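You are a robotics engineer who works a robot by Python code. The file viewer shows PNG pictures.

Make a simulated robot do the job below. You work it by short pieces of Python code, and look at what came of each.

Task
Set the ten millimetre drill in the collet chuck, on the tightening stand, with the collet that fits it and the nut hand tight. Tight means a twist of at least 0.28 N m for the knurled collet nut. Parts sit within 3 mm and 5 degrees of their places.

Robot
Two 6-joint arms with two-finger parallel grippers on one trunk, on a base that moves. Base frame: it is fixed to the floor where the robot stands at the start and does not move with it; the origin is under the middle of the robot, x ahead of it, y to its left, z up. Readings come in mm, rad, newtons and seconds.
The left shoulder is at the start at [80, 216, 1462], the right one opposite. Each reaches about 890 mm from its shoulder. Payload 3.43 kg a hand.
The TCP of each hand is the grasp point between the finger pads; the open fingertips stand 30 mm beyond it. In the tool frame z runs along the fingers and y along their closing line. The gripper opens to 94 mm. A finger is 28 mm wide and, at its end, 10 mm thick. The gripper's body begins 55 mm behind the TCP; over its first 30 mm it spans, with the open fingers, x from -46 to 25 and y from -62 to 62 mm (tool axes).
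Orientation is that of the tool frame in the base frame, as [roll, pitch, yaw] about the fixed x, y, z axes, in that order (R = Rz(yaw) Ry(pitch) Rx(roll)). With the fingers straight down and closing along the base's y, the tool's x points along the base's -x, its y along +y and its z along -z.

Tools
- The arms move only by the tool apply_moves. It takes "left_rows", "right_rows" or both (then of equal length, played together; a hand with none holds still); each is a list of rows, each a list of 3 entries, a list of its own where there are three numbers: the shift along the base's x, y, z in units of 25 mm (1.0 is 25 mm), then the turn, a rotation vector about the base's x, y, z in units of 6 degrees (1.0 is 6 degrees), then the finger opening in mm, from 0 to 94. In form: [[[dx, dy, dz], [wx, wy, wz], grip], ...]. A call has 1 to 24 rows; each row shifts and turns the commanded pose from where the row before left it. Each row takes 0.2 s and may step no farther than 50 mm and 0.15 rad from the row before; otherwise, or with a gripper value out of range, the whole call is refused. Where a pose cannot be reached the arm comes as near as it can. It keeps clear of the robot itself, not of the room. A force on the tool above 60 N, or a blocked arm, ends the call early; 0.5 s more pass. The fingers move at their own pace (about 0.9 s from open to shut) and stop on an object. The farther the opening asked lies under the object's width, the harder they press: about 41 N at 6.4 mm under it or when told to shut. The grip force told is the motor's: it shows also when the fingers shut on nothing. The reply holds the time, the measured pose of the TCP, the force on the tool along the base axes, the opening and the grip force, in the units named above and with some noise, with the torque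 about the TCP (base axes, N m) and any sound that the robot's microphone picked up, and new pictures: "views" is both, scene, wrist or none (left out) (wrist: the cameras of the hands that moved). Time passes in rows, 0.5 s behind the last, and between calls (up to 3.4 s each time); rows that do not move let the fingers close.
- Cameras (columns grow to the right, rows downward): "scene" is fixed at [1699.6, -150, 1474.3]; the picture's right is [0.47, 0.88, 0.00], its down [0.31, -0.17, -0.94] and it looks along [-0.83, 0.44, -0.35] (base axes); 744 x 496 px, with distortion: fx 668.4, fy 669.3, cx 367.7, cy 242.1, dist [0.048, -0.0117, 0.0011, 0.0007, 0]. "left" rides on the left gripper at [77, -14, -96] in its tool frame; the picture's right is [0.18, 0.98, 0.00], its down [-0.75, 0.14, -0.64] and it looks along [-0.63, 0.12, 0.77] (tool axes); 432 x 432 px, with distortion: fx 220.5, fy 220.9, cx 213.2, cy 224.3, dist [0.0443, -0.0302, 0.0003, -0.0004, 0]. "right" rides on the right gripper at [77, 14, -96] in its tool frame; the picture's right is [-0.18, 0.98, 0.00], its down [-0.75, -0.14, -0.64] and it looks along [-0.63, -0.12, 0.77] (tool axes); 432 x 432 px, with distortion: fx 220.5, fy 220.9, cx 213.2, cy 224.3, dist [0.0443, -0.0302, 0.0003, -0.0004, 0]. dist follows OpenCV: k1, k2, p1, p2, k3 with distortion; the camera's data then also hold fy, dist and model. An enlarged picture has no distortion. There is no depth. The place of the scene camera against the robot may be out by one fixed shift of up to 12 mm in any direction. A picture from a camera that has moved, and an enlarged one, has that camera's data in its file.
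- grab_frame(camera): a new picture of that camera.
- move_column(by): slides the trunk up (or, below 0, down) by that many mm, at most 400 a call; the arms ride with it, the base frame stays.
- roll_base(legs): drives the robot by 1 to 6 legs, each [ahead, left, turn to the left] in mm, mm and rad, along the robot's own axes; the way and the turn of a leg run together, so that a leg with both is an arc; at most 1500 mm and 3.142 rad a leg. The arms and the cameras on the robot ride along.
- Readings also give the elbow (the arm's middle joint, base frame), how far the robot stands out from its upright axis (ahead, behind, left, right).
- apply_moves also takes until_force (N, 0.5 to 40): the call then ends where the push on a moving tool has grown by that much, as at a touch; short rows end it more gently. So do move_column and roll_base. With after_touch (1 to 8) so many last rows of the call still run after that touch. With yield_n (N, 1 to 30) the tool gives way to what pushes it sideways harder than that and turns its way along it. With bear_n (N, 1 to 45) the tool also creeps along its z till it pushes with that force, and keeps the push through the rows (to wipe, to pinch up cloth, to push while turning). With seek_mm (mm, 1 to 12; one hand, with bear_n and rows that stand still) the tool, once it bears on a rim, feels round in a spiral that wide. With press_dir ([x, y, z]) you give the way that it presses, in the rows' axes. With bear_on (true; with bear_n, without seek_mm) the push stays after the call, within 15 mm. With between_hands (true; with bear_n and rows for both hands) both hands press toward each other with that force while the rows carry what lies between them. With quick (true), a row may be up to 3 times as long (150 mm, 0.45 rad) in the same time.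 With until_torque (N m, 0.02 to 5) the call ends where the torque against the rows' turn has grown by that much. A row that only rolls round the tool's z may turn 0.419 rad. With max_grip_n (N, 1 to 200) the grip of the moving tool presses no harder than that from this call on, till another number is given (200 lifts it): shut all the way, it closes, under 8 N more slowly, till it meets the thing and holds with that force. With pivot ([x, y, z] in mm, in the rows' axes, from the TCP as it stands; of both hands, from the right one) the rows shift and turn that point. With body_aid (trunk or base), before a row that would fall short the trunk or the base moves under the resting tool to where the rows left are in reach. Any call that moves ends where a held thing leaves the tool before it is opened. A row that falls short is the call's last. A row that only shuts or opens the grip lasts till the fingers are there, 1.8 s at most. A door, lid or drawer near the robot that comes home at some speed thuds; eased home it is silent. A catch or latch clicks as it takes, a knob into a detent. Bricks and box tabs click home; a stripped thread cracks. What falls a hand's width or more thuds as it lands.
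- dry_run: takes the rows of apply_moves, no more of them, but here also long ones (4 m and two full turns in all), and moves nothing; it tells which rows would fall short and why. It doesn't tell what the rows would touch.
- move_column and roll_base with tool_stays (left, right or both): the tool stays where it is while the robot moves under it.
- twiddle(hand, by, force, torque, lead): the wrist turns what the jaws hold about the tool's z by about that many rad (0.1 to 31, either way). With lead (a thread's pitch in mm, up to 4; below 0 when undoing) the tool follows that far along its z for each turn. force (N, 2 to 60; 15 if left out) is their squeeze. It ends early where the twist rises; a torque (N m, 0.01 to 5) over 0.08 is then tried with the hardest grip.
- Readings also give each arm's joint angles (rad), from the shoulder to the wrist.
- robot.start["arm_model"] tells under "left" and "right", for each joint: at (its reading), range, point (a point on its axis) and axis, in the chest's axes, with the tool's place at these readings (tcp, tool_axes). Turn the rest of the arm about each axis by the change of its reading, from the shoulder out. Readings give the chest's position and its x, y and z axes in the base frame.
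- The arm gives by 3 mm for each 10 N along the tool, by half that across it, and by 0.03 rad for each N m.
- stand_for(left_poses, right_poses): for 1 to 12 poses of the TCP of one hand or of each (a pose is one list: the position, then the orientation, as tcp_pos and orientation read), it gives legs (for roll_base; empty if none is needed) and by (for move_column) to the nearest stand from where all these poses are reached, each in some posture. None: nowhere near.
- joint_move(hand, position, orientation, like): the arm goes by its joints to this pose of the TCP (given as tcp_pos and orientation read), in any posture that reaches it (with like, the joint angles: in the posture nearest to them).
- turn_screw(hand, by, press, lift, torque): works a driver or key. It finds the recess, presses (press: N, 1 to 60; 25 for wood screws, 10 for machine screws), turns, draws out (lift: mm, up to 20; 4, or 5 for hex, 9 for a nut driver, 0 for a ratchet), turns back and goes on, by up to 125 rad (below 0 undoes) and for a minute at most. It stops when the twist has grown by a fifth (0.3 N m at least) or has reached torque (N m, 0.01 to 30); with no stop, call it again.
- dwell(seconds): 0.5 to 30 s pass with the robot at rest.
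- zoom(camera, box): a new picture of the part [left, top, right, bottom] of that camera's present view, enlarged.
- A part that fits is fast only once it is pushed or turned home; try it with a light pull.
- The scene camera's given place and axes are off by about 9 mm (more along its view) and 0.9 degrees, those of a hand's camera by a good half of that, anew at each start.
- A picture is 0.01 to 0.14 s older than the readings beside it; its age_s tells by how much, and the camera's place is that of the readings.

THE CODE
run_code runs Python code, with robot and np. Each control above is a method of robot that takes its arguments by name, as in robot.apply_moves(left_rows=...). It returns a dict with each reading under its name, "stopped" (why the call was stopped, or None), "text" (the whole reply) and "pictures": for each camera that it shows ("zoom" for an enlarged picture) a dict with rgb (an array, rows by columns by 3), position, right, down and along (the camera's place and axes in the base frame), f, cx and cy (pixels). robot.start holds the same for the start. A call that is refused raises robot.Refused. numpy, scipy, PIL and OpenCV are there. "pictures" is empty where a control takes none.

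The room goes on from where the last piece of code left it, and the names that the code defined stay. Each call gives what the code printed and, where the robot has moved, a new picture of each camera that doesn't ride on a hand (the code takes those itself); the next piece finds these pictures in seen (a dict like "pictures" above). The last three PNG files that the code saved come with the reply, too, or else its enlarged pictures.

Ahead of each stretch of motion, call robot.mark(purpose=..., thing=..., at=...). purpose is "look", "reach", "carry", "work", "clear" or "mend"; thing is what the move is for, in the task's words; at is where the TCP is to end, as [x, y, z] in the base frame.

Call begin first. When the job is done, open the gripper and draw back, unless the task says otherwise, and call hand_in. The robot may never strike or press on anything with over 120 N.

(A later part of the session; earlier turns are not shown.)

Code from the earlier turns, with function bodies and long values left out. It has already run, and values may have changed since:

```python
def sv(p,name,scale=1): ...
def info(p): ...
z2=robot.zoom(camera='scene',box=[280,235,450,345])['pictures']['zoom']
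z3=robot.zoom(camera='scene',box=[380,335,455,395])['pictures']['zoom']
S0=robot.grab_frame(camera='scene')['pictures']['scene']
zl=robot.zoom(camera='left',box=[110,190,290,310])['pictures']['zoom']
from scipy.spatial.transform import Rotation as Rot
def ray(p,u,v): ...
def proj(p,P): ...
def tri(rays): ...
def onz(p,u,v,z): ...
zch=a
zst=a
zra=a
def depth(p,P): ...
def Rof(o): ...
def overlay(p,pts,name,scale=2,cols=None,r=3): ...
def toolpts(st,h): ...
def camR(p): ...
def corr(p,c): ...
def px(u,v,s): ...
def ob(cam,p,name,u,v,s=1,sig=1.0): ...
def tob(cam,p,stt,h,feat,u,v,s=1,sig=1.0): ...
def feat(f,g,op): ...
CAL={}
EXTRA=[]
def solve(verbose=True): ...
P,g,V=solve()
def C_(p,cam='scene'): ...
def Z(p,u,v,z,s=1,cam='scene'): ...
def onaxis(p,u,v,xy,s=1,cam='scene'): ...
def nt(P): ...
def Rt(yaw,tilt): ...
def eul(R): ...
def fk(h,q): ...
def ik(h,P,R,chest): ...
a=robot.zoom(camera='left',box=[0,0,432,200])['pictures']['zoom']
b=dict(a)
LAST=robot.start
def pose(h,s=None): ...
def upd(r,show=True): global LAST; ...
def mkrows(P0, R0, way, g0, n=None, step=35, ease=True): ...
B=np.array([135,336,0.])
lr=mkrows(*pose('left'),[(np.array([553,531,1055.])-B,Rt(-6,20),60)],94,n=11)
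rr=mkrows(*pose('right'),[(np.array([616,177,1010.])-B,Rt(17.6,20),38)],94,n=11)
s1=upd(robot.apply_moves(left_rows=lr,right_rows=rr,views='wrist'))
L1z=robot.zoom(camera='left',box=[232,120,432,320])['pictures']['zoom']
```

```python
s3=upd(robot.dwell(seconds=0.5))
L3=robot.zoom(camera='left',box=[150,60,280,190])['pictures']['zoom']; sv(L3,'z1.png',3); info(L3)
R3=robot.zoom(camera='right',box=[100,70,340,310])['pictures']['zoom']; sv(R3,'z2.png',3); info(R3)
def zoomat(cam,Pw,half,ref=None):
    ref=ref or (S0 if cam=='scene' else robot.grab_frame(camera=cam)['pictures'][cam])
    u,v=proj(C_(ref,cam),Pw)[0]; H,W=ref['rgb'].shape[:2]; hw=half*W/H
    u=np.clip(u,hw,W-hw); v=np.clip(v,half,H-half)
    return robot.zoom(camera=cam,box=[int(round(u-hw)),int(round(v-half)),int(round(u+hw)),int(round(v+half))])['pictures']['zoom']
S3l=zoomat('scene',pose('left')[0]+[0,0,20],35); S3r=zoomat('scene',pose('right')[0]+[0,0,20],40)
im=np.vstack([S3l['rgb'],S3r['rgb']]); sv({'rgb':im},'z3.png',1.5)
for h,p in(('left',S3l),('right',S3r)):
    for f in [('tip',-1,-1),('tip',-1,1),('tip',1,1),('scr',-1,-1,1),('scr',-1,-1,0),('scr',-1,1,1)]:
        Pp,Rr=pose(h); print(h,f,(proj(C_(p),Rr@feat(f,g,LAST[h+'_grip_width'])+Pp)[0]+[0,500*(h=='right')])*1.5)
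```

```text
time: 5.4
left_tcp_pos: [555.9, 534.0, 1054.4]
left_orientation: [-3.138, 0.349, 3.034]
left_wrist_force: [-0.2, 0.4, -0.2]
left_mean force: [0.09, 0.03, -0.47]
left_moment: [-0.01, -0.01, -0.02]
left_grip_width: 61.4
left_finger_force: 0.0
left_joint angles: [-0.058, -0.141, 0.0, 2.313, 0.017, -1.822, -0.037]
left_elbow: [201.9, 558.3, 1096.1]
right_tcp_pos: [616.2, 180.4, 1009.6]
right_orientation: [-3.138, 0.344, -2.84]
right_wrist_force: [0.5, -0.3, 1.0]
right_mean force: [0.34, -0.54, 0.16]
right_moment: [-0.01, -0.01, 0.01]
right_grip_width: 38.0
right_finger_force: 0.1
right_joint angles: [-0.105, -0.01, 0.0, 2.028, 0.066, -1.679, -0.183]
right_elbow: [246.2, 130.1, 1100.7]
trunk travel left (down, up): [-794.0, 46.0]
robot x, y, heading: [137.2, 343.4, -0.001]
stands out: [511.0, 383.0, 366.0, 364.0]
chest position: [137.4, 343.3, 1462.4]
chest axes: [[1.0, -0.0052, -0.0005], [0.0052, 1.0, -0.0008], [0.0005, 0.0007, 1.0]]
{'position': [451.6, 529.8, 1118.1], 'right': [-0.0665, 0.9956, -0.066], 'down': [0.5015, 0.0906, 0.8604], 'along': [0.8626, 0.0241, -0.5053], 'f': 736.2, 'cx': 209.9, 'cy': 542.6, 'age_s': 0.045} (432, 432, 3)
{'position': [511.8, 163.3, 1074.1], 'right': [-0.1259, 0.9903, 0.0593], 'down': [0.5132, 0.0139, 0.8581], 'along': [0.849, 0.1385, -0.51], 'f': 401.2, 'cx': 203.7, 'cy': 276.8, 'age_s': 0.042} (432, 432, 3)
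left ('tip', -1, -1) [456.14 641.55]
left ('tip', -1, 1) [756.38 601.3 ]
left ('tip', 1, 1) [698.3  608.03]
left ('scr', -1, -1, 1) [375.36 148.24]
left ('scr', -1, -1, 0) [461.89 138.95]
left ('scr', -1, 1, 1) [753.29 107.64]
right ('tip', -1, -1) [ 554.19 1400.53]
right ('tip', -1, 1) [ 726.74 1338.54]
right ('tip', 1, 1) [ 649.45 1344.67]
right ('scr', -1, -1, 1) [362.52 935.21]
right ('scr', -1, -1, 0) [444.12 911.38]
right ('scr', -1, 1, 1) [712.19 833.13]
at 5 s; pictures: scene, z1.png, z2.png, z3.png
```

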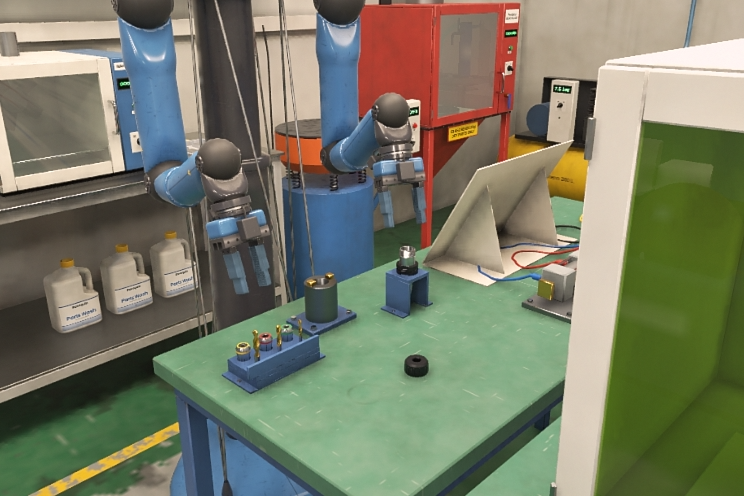

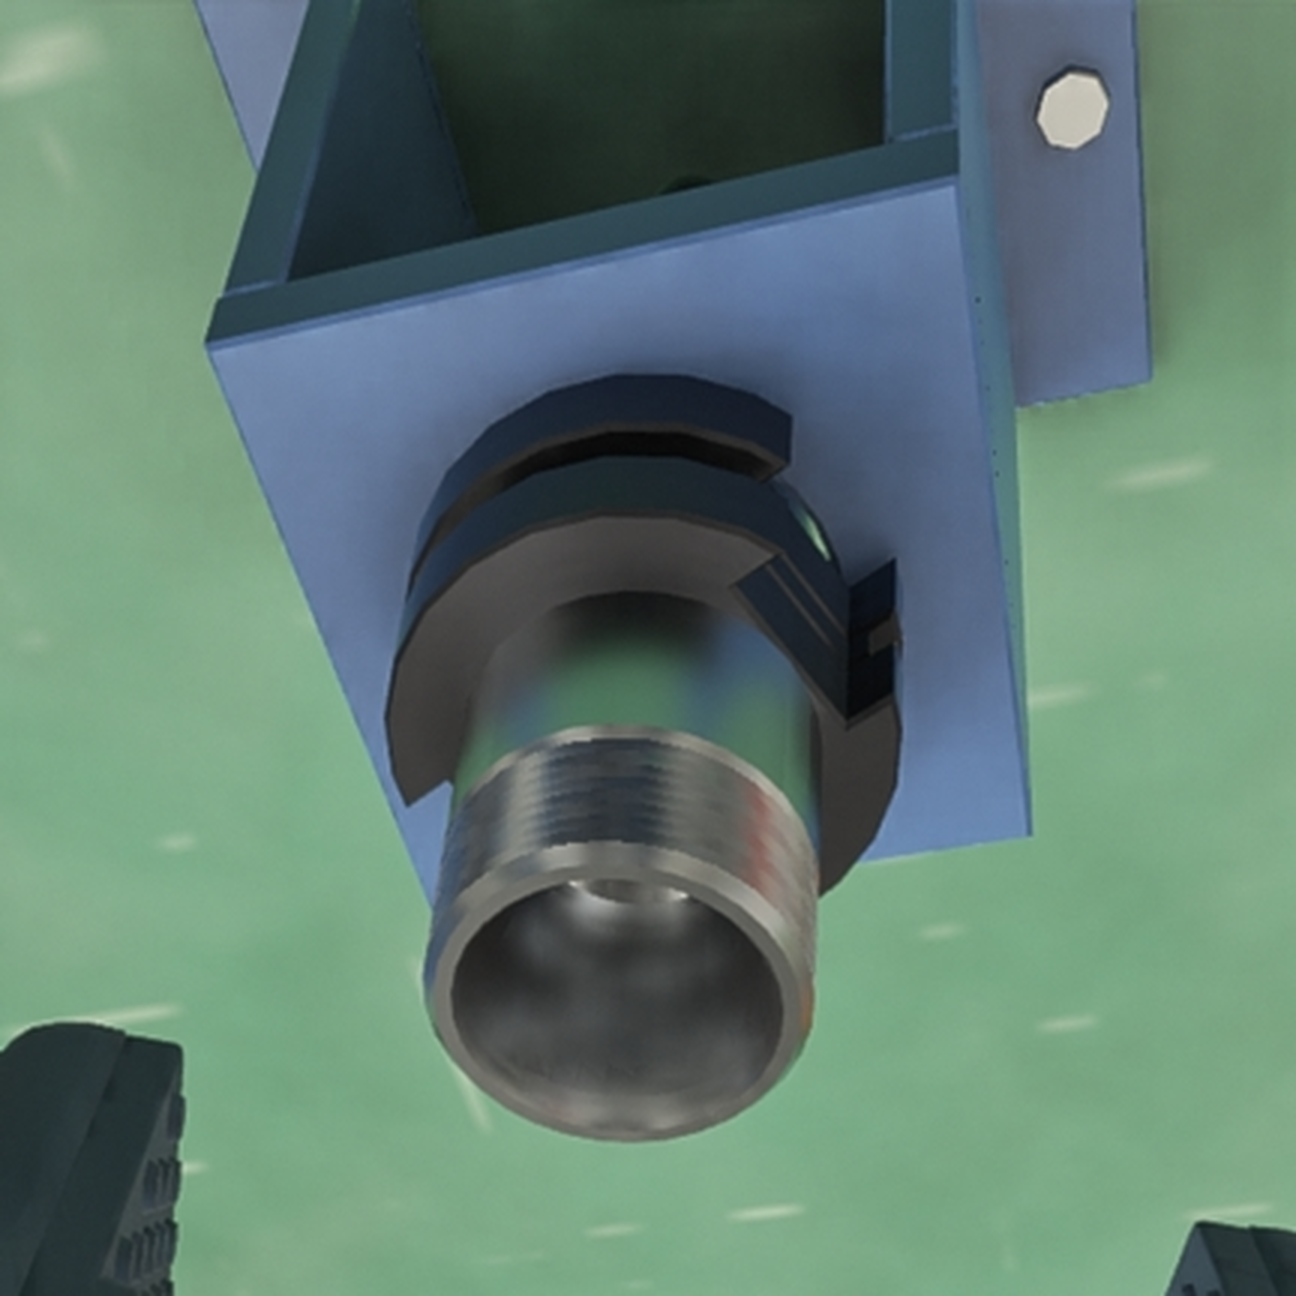

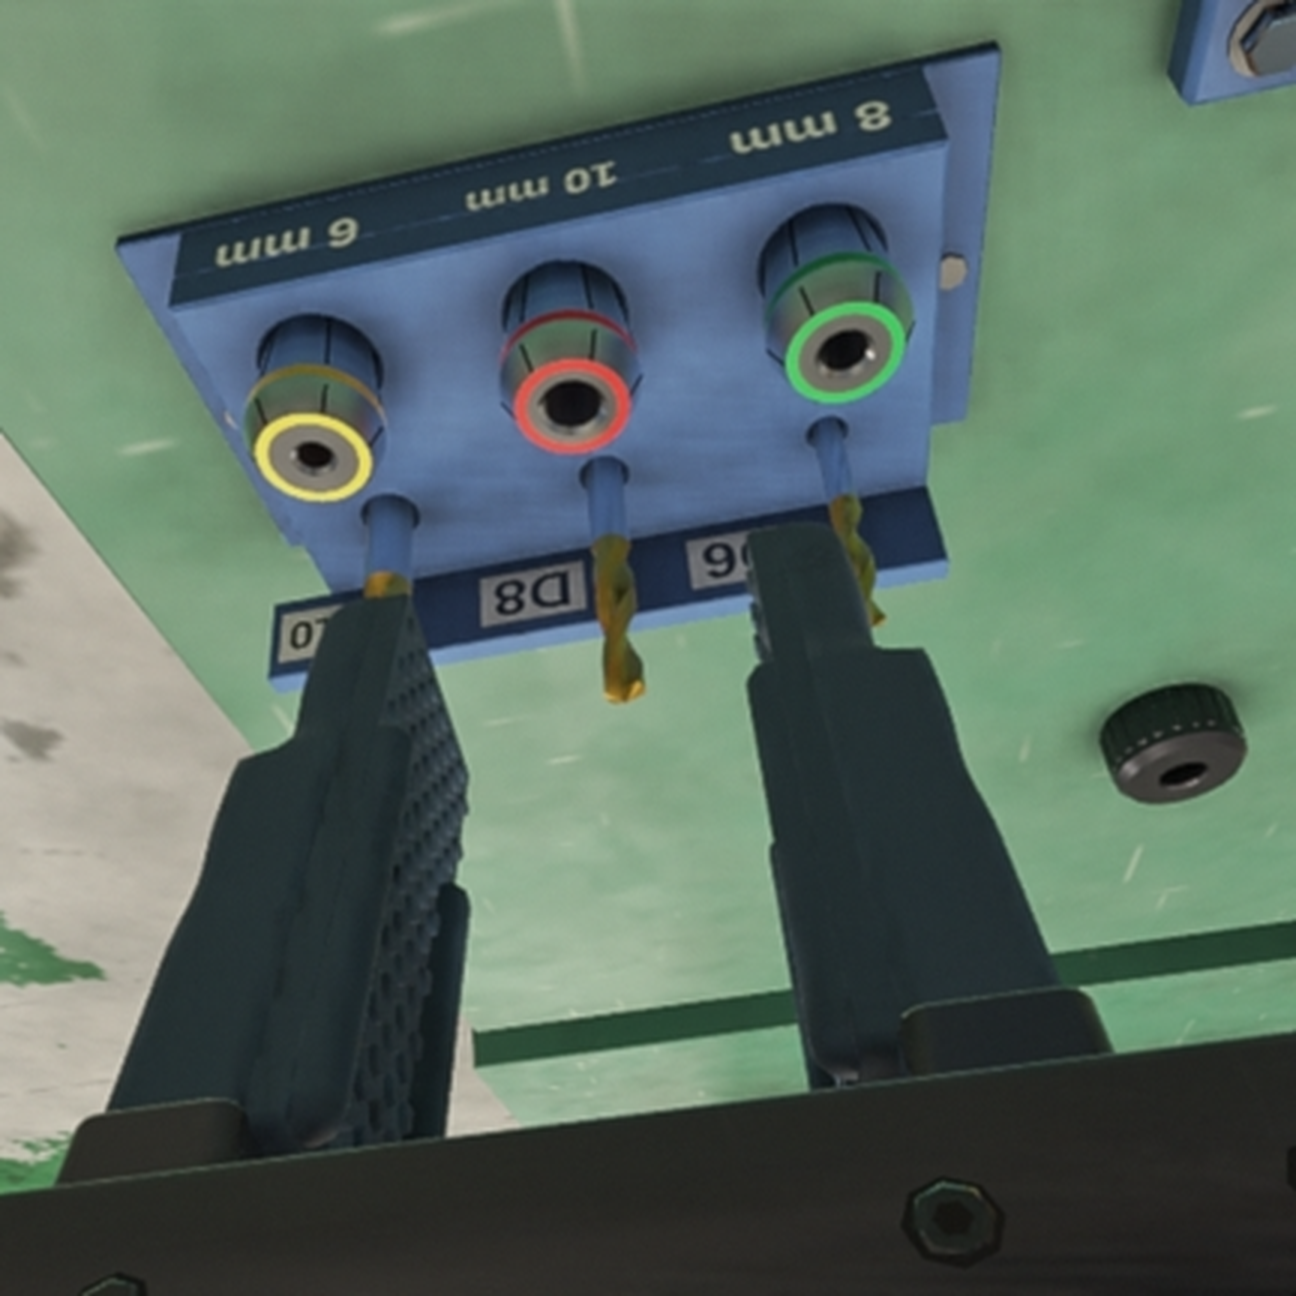

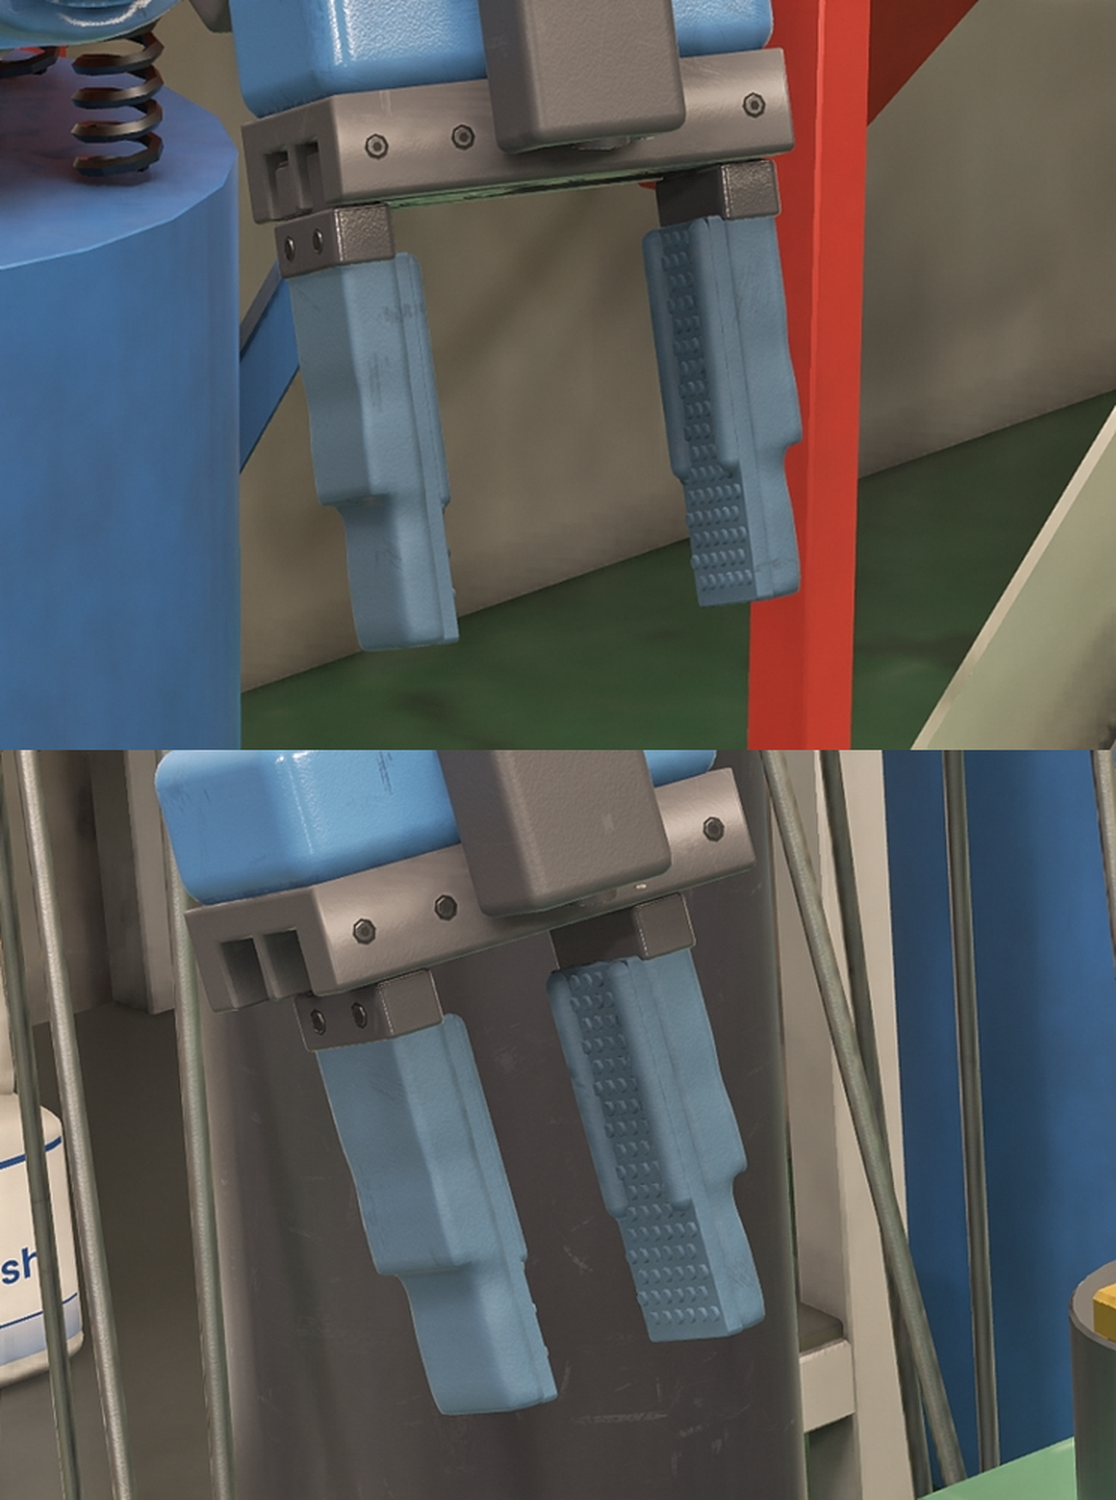

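```python
for f,u,v in [(('tip',-1,-1),459,639),(('tip',-1,1),757,599),(('tip',1,1),699,606),(('scr',-1,-1,1),376,146),(('scr',-1,-1,0),463,137),(('scr',-1,1,1),754,105)]:
    tob('scene',S3l,s3,'left',f,u,v,1.5,1.0)
for f,u,v in [(('tip',-1,-1),557,1397),(('tip',-1,1),728,1336),(('tip',1,1),650,1341),(('scr',-1,-1,1),364,931),(('scr',-1,-1,0),445,907),(('scr',-1,1,1),713,829)]:
    tob('scene',S3r,s3,'right',f,u,v-750,1.5,1.0)
ob('scene',zch,'hTopA',231,779,2);ob('left',L3,'hTopA',208,350,3)
ob('scene',zch,'hTopC',1217,768,2);ob('left',L3,'hTopC',1031,835,3)
ob('scene',zch,'hTopB',759,969,2);ob('left',L1z,'hTopB',722,514,2);ob('left',L1z,'hTopA',807,423,2,2)
ob('left',L3,'cornH2',1151,380,3)
ob('scene',zch,'chuckTop',732,236,2);ob('left',L3,'chuckTop',617,1007,3,2)
ob('scene',zra,'red',672,377,2);ob('scene',zra,'yellow',269,550,2)
ob('right',R3,'red',572,407,3,.5);ob('right',R3,'yellow',314,458,3,.5);ob('right',R3,'green',845,353,3,.5)
ob('right',R3,'cornR',117,245,3);ob('right',R3,'blockR',169,308,3)
ob('scene',z3,'nut',363,204);ob('right',R3,'nut',1184,775,3,.7)
ob('scene',zra,'drill8',907,178,2);ob('right',R3,'drill8',623,695,3,1.5)
ob('scene',z2,'boltA',61,368);ob('left',L1z,'boltA',206,185,2)
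ob('scene',zst,'key2',990,229,2);ob('left',L1z,'key2',478,414,2)
ob('scene',zst,'standTop',729,453,2,2);ob('left',L1z,'standTop',388,400,2,1.5)
ob('left',L1z,'rivH',663,313,2);ob('left',L1z,'cornH',674,254,2);ob('left',L1z,'green',11,412,2)
EXTRA.append(lambda P,C:np.array([P['hTopA'][2]-P['hTopB'][2],P['hTopA'][2]-P['hTopC'][2],P['red'][2]-P['green'][2],P['yellow'][2]-P['green'][2]])/0.2)
P,g,V=solve()
Tc=P['chuckTop']; zf=Tc[2]-33.2
a1=Z(L3,733,586,zf,3,'left');a2=Z(L3,846,727,zf,3,'left'); print(np.linalg.norm(a1-a2),np.degrees(np.arctan2(*(a2-a1)[1::-1]))-90)
a1=Z(L3,792,414,zf-19.5,3,'left');a2=Z(L3,895,558,zf-19.5,3,'left'); print(np.linalg.norm(a1-a2),np.degrees(np.arctan2(*(a2-a1)[1::-1]))-90)
a1=Z(L3,779,553,zf,3,'left');a2=Z(L3,408,805,zf,3,'left'); print(np.linalg.norm(a1-a2),np.degrees(np.arctan2(*(a2-a1)[1::-1])))
print('stud',onaxis(L1z,796,313,Tc,2,'left'),onaxis(zl,625,549,Tc,2,'left'))
```

```text
scene [-1.77  1.77 16.27] [ 0.55 -0.26  0.44]
left [-0.16 -0.38  3.42] [ 0.39 -0.13 -0.02]
right [ 0.02  0.33 -0.99] [-0.08  0.6   0.54]
g [ 13.61   0.95  24.21  21.67  39.47 -64.25]
K [array([ 0.66, -0.18,  0.01]), array([-0.14, -0.13, -0.01]), array([-0.01, -0.02, -0.11]), array([-0.04,  0.09,  0.28])]
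blockR [659.34 116.14 875.37] [0.81 0.54 0.58]
boltA [544.05 286.47 866.21] [0.91 0.59 0.64]
boltS [571.62 395.98 866.52] [1.   0.66 0.65]
chuckTop [582.47 527.89 981.56] [0.77 0.59 0.46]
cornH [567.06 472.33 853.37] [0.85 0.65 0.59]
cornH2 [598.51 582.62 853.52] [0.79 0.66 0.61]
cornR [663.08 103.23 852.28] [0.83 0.55 0.6 ]
drill6 [678.51 246.47 929.48] [1.35 0.7  0.81]
drill8 [692.23 200.8  936.8 ] [1.11 0.58 0.65]
green [640.16 234.22 901.29] [0.69 0.45 0.46]
hTopA [562.43 487.42 929.2 ] [0.65 0.52 0.43]
hTopB [623.11 506.92 929.18] [0.75 0.59 0.46]
hTopC [603.73 567.62 929.14] [0.7  0.59 0.45]
key2 [549.83 364.78 946.25] [0.79 0.47 0.46]
nut [812.84 408.45 871.82] [1.05 0.81 0.77]
red [654.83 188.34 901.3 ] [0.73 0.47 0.47]
rivH [595.33 488.14 855.44] [0.85 0.67 0.65]
rivR [701.15 121.96 854.52] [0.98 0.59 0.68]
standTop [557.76 341.47 937.57] [1.16 0.62 0.64]
tabC [539.77  12.65 849.14] [1.43 1.13 1.58]
yellow [669.45 142.5  901.3 ] [0.76 0.49 0.48]
16.63536308158868 -47.530318788107294
16.380546666806666 -48.015279047634436
42.00191019794354 -47.33601512011315
stud [582.07 528.2  861.79] [582.44 527.97 861.74]
at 5 s; pictures: none, as the robot has not moved
```

```python
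GR={'left':60,'right':38}
def go(h,way,n=None,step=35,ease=True,show=False,**kw):
    rows=mkrows(*pose(h),way,GR[h],n=n,step=step,ease=ease); GR[h]=way[-1][2]
    r=upd(robot.apply_moves(**{h+'_rows':rows},**kw),show); brief(h); return r
def brief(h):
    s=LAST; Pp,Rr=pose(h); z=Rr[:,2]; y=Rr[:,1]
    print(h,'t',s['time'],'stop',s['stopped'],'P',Pp,'yaw %.2f'%np.degrees(np.arctan2(-y[0],y[1])),'tilt %.2f'%np.degrees(np.arcsin(-Rr[2,0])),'roll %.2f'%np.degrees(np.arcsin(y[2])),'F',s[h+'_wrist_force'],'M',s[h+'_moment'],'w',s[h+'_grip_width'],'gf',s[h+'_finger_force'],'chest',s['chest position'][2])
    for l in s['text'].split('\n'):
        if not any(l.startswith(k) for k in('time','left_tcp','right_tcp','left_ori','right_ori','left_wrist','right_wrist','left_mom','right_mom','left_grip','right_grip','left_fing','right_fing','left_joint','right_joint','left_elb','right_elb','trunk travel','robot x','stands out','chest ','left joints','right joints')): print('  ',l)
def grip(h,w,n=1,**kw):
    GR[h]=w; r=upd(robot.apply_moves(**{h+'_rows':[[[0,0,0],[0,0,0],w]]*n},**kw),False); brief(h); return r
Rg=Rt(-6,20); Pg=np.array([582.5,527.8,969.5])-16.7*Rg[:,2]
robot.mark(purpose='reach',thing='collet chuck',at=Pg.round(1).tolist()); print(Pg)
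s4=go('left',[(Pg,Rg,46)],n=6)
a=robot.zoom(camera='left',box=[140,120,290,270])['pictures']['zoom']; sv(a,'z1.png',2); L4=a
a=zoomat('scene',Pg+[0,0,-10],35); sv(a,'z2.png',1.5)
```

```text
[576.82 528.4  985.19]
left t 7.0 stop None P [576.  527.7 984.8] yaw -6.14 tilt 19.77 roll -0.25 F [-0.1, -0.7, -0.5] M [0.01, 0.02, -0.01] w 47.2 gf 0.0 chest 1462.2
at 7 s; pictures: scene, z1.png, z2.png
```

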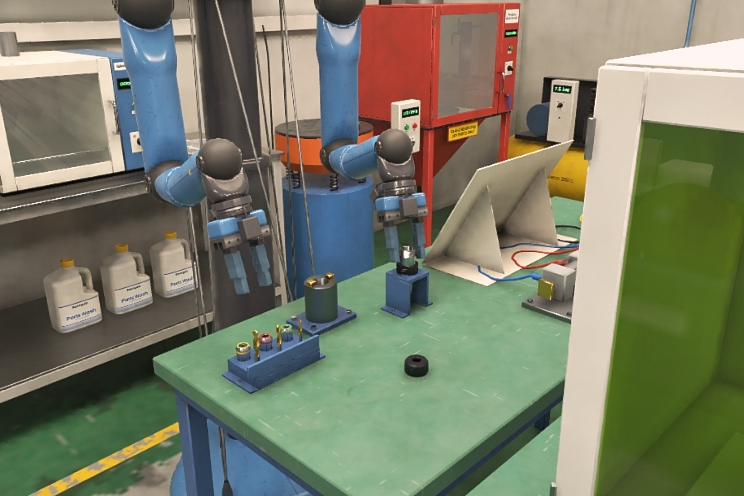

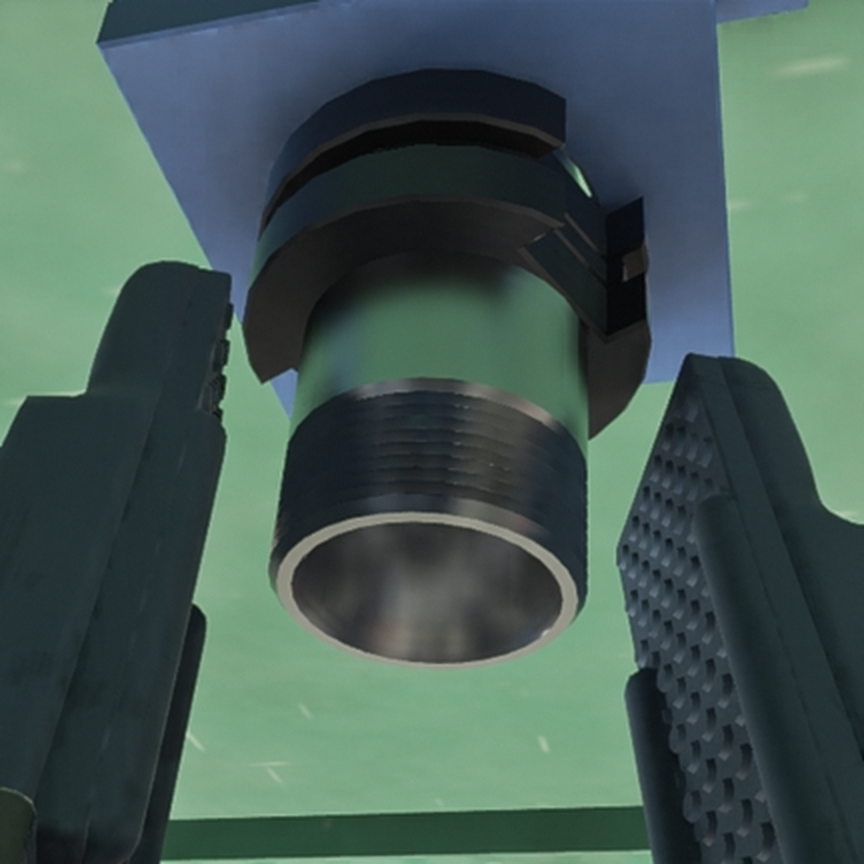

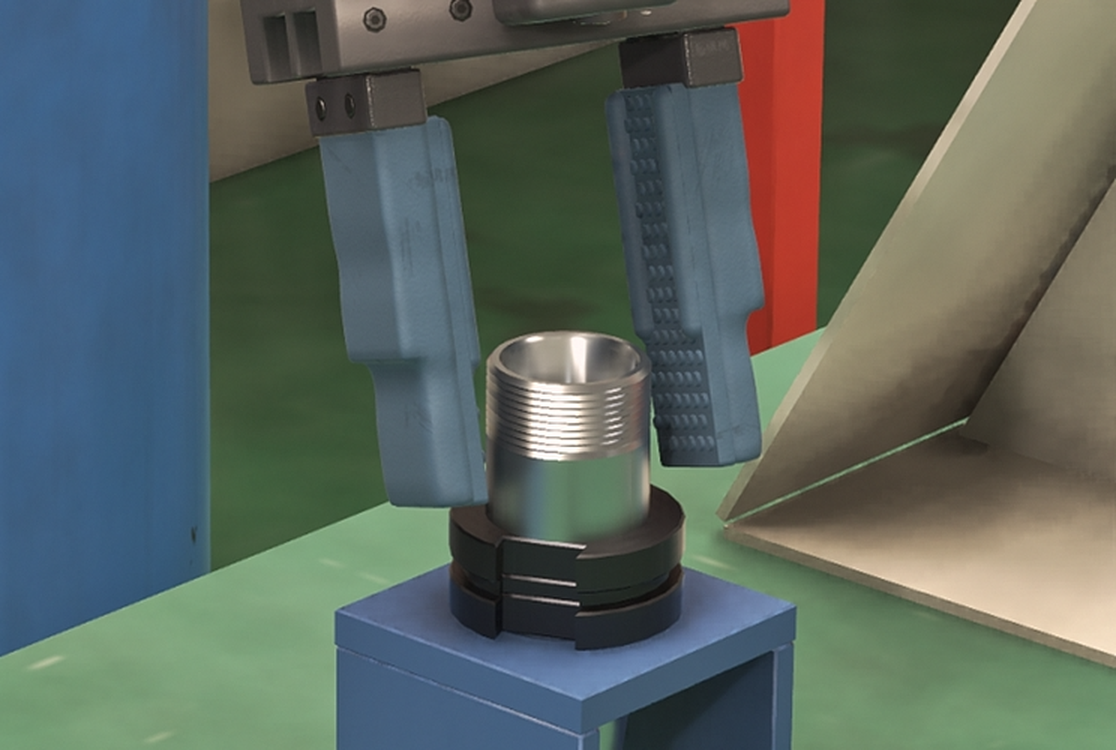

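```python
s5=grip('left',20)
Pg5,Rg5=pose('left')
topT=Rg5.T@(P['chuckTop']-Pg5); print('chuck top in tool',topT)
cS=np.array([557.6,341.4,937.4])
R2_=Rot.from_euler('z',-24.4,degrees=True).as_matrix()@Rg5
Pst=lambda ztop: np.array([cS[0],cS[1],ztop])-R2_@topT
way=[(Pg5+[0,0,84],Rg5,20),(Pg5+[-3,-22,102],Rot.from_euler('z',-3,degrees=True).as_matrix()@Rg5,20),(Pst(981.6+102),R2_,20)]
GR['left']=20
print(robot.dry_run(left_rows=mkrows(Pg5,Rg5,way,20,n=18))['text'])
if 27<LAST['left_grip_width']<34:
    robot.mark(purpose='carry',thing='collet chuck',at=Pst(990).round(1).tolist())
    s6=go('left',way,n=18)
a=robot.zoom(camera='left',box=[110,40,330,260])['pictures']['zoom']; sv(a,'z1.png',3); L6=a
a=zoomat('scene',cS+[0,0,65],48); sv(a,'z2.png',2); S6=a
```

```text
left t 8.0 stop None P [574.9 528.1 986.2] yaw -6.10 tilt 19.77 roll -0.14 F [-0.5, 0.5, -0.7] M [0.01, 0.0, 0.02] w 31.1 gf 40.7 chest 1462.2
   left_mean force: [0.24, 0.0, -0.28]
   right_mean force: [0.08, -0.09, -0.15]
chuck top in tool [-5.53  0.6   6.91]
every row is in reach
left t 12.1 stop None P [ 554.1  343.2 1086.5] yaw -30.34 tilt 20.23 roll -0.14 F [-1.3, -0.2, -5.3] M [0.04, 0.06, -0.02] w 31.1 gf 41.2 chest 1462.2
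at 12 s; pictures: scene, z1.png, z2.png
```

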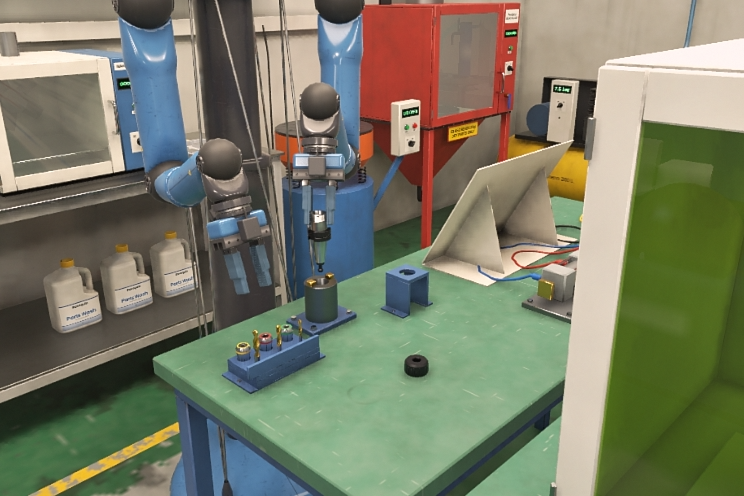

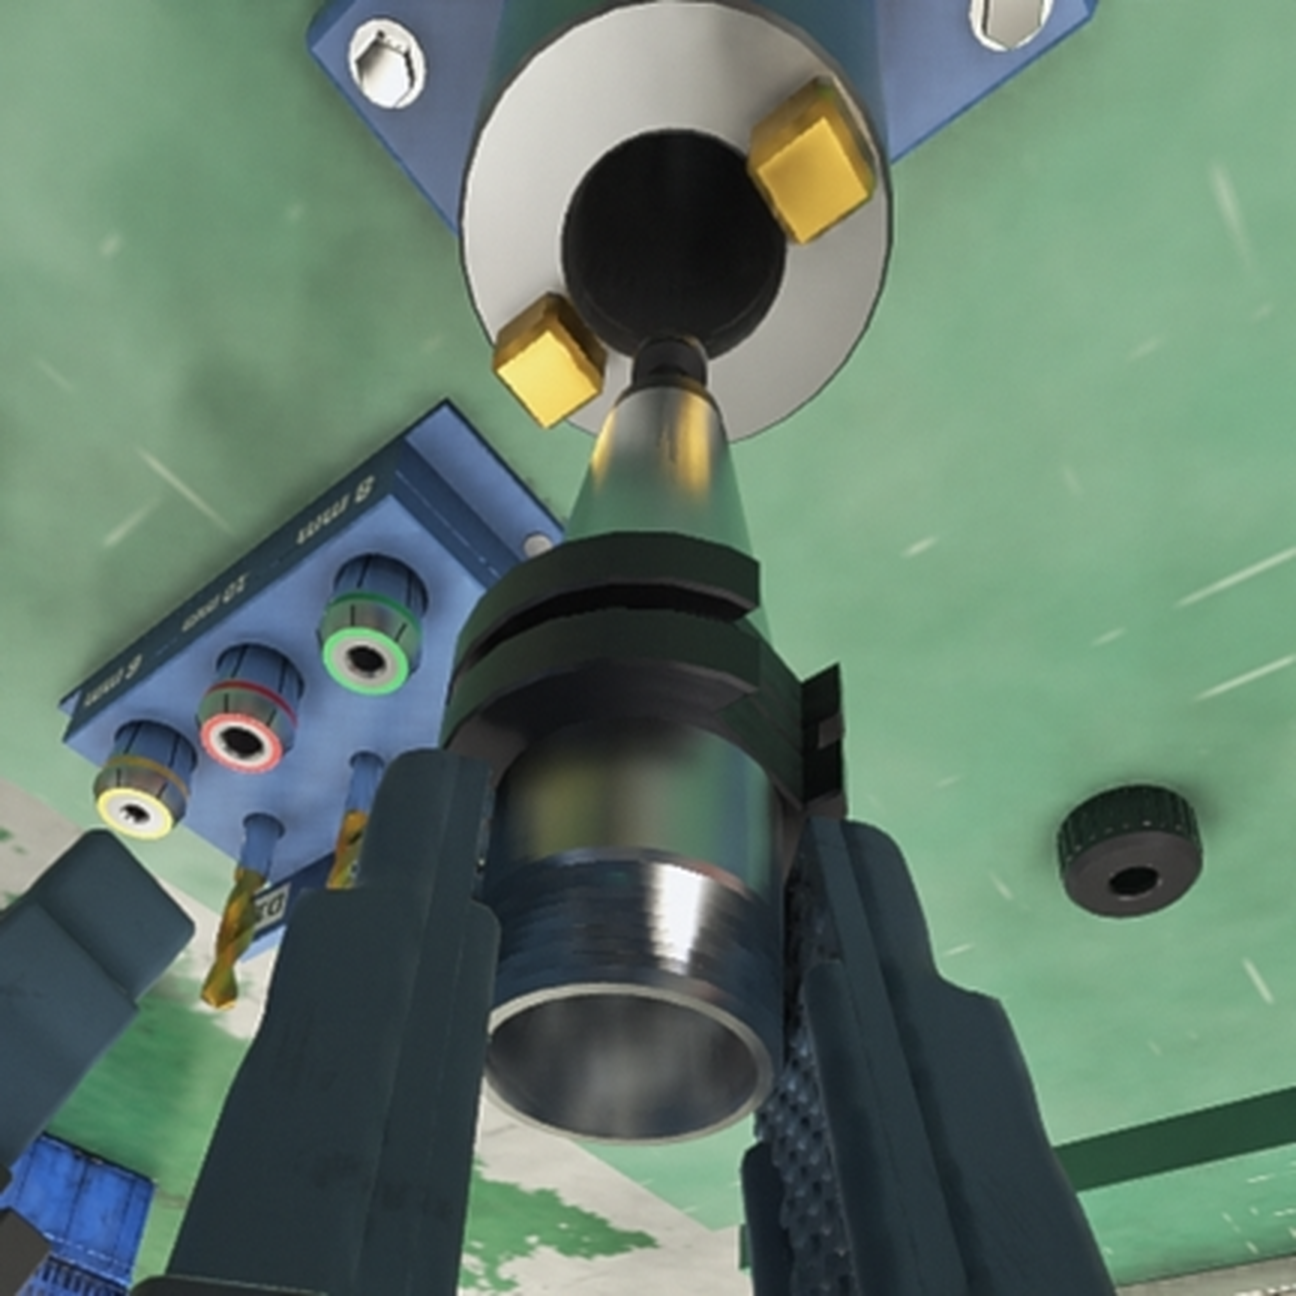

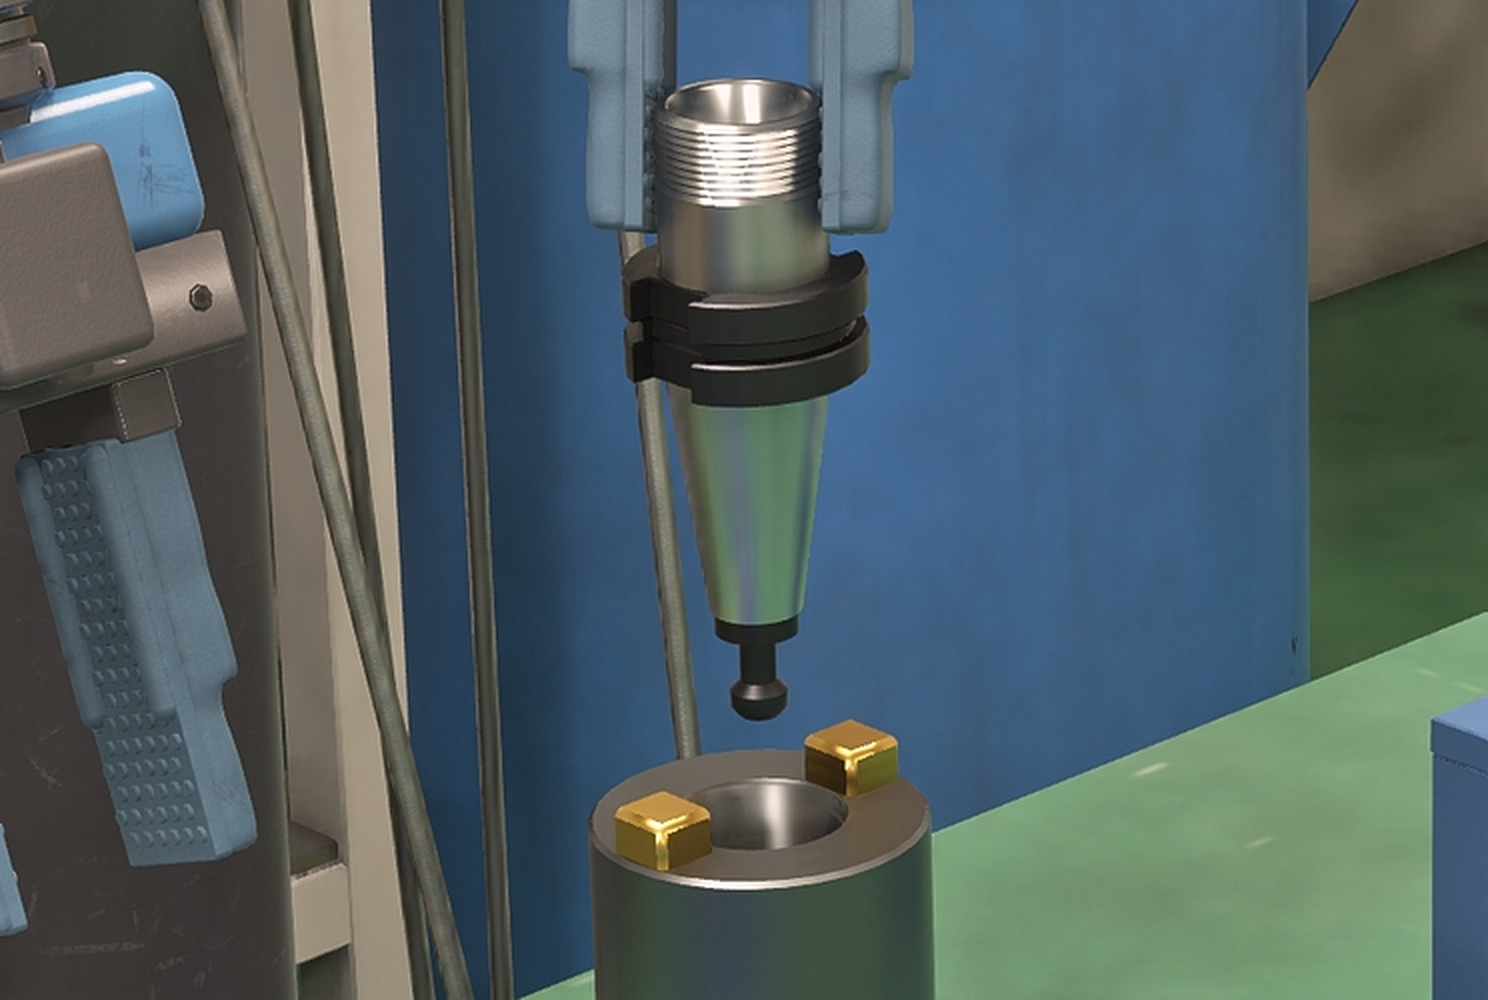

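```python
ob('left',L6,'key2',812,178,3);ob('left',L6,'key1',550,377,3);ob('scene',zst,'key1',454,434,2)
ob('left',L6,'green',365,661,3,.6);ob('left',L6,'red',241,742,3,.6);ob('left',L6,'yellow',135,814,3,.6);ob('left',L6,'nut',1134,881,3,.7)
ob('left',L6,'drill10',219,1003,3,1.2);ob('scene',zra,'drill10',492,273,2)
ob('left',L6,'standTop',673,251,3,1.5)
ob('left',L4,'hTopA',98,45,2);ob('left',L4,'chuckTop',427,596,2,1.5)
EXTRA.append(lambda P,C:np.r_[(P['key1'][2]-P['key2'][2])/.2,((P['key1']+P['key2'])/2-P['standTop'])[:2]/.2])
P,g,V=solve()
def CV(p,cam):
    return corr(p,CAL[cam]+(V.get(tuple(p['position']),0) if cam!='scene' else 0))
def T2(*a):
    return tri([ray(CV(p,c),*px(u,v,s)) for c,p,u,v,s in a])
print('top',T2(('scene',S6,738,106,2),('left',L6,624,1069,3)))
print('stud',T2(('scene',S6,760,697,2),('left',L6,672,366,3)))
c1=T2(('scene',S6,738,106,2),('left',L6,624,1069,3))[0]
a1=onz(CV(L6,'left'),*px(759,563,3),c1[2]-52.4);a2=onz(CV(L6,'left'),*px(840,662,3),c1[2]-52.4);print(a1,a2,np.linalg.norm(a1-a2),np.degrees(np.arctan2(*(a2-a1)[1::-1]))-90,np.degrees(np.arctan2(*(c1-(a2+a1)/2)[1::-1])))
print(V[tuple(L6['position'])])
```

```text
scene [-0.71  1.35 16.32] [ 0.53 -0.31  0.43]
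left [-0.4  -0.41  3.52] [ 0.36 -0.13 -0.05]
right [ 0.08  0.41 -0.88] [-0.12  0.6   0.54]
g [ 13.62   0.94  24.27  21.66  39.45 -64.24]
K [array([ 0.85, -0.15,  0.04]), array([-0.  , -0.35, -0.05]), array([-0.01, -0.04, -0.15]), array([0.01, 0.2 , 0.26])]
blockR [659.67 116.18 875.47] [0.72 0.52 0.56]
boltA [544.33 286.38 866.26] [0.85 0.57 0.62]
boltS [571.9  395.85 866.6 ] [0.93 0.62 0.63]
chuckTop [582.98 527.58 981.76] [0.64 0.49 0.42]
cornH [567.28 472.19 853.45] [0.78 0.61 0.56]
cornH2 [598.79 582.4  853.61] [0.69 0.61 0.57]
cornR [663.43 103.27 852.39] [0.74 0.54 0.58]
drill10 [706.86 155.26 944.82] [1.21 0.6  0.71]
drill6 [678.82 246.51 929.59] [1.3  0.68 0.8 ]
drill8 [692.57 200.86 936.93] [1.03 0.55 0.63]
green [640.47 234.22 901.4 ] [0.58 0.42 0.44]
hTopA [562.7  487.23 929.29] [0.55 0.46 0.41]
hTopB [623.32 506.83 929.26] [0.68 0.54 0.43]
hTopC [603.99 567.42 929.24] [0.62 0.54 0.43]
key1 [564.86 318.56 946.32] [0.58 0.38 0.38]
key2 [550.14 364.69 946.33] [0.55 0.38 0.37]
nut [813.29 408.37 872.12] [0.8  0.64 0.62]
red [655.11 188.37 901.4 ] [0.61 0.45 0.44]
rivH [595.55 488.01 855.51] [0.78 0.62 0.62]
rivR [701.52 122.02 854.65] [0.89 0.57 0.66]
standTop [557.5  341.63 937.39] [0.55 0.39 0.46]
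tabC [540.09  12.65 849.18] [1.4  1.12 1.57]
yellow [669.83 142.52 901.43] [0.64 0.47 0.45]
res left standTop [-0.78 -1.56]
top (array([ 560.56,  341.54, 1081.24]), [0.47, 0.47])
stud (array([560.26, 341.57, 962.76]), [0.23, 0.23])
[ 547.15  358.77 1028.84] [ 562.79  364.14 1028.84] 16.53499413583733 -71.06150444961986 -74.32362708041804
[-0.41 -0.05 -0.    0.   -0.   -0.  ]
at 12 s; pictures: none, as the robot has not moved
```

```python
def rel(h,d,rv=(0,0,0),w=None,**kw):
    Pp,Rr=pose(h); return go(h,[(Pp+np.array(d,float),Rot.from_rotvec(np.radians(rv)).as_matrix()@Rr,GR[h] if w is None else w)],**kw)
s7=rel('left',[-2.7,0.05,-77],n=7)
a=robot.zoom(camera='left',box=[140,100,300,260])['pictures']['zoom']; sv(a,'z1.png',3); L7=a
a=zoomat('scene',cS+[0,0,35],26); sv(a,'z2.png',2); S7=a
```

```text
left t 14.3 stop None P [ 548.4  343.2 1010.2] yaw -30.34 tilt 20.11 roll -0.14 F [-0.7, -0.1, -6.3] M [0.0, 0.05, -0.02] w 31.1 gf 41.0 chest 1462.2
at 14 s; pictures: scene, z1.png, z2.png
```

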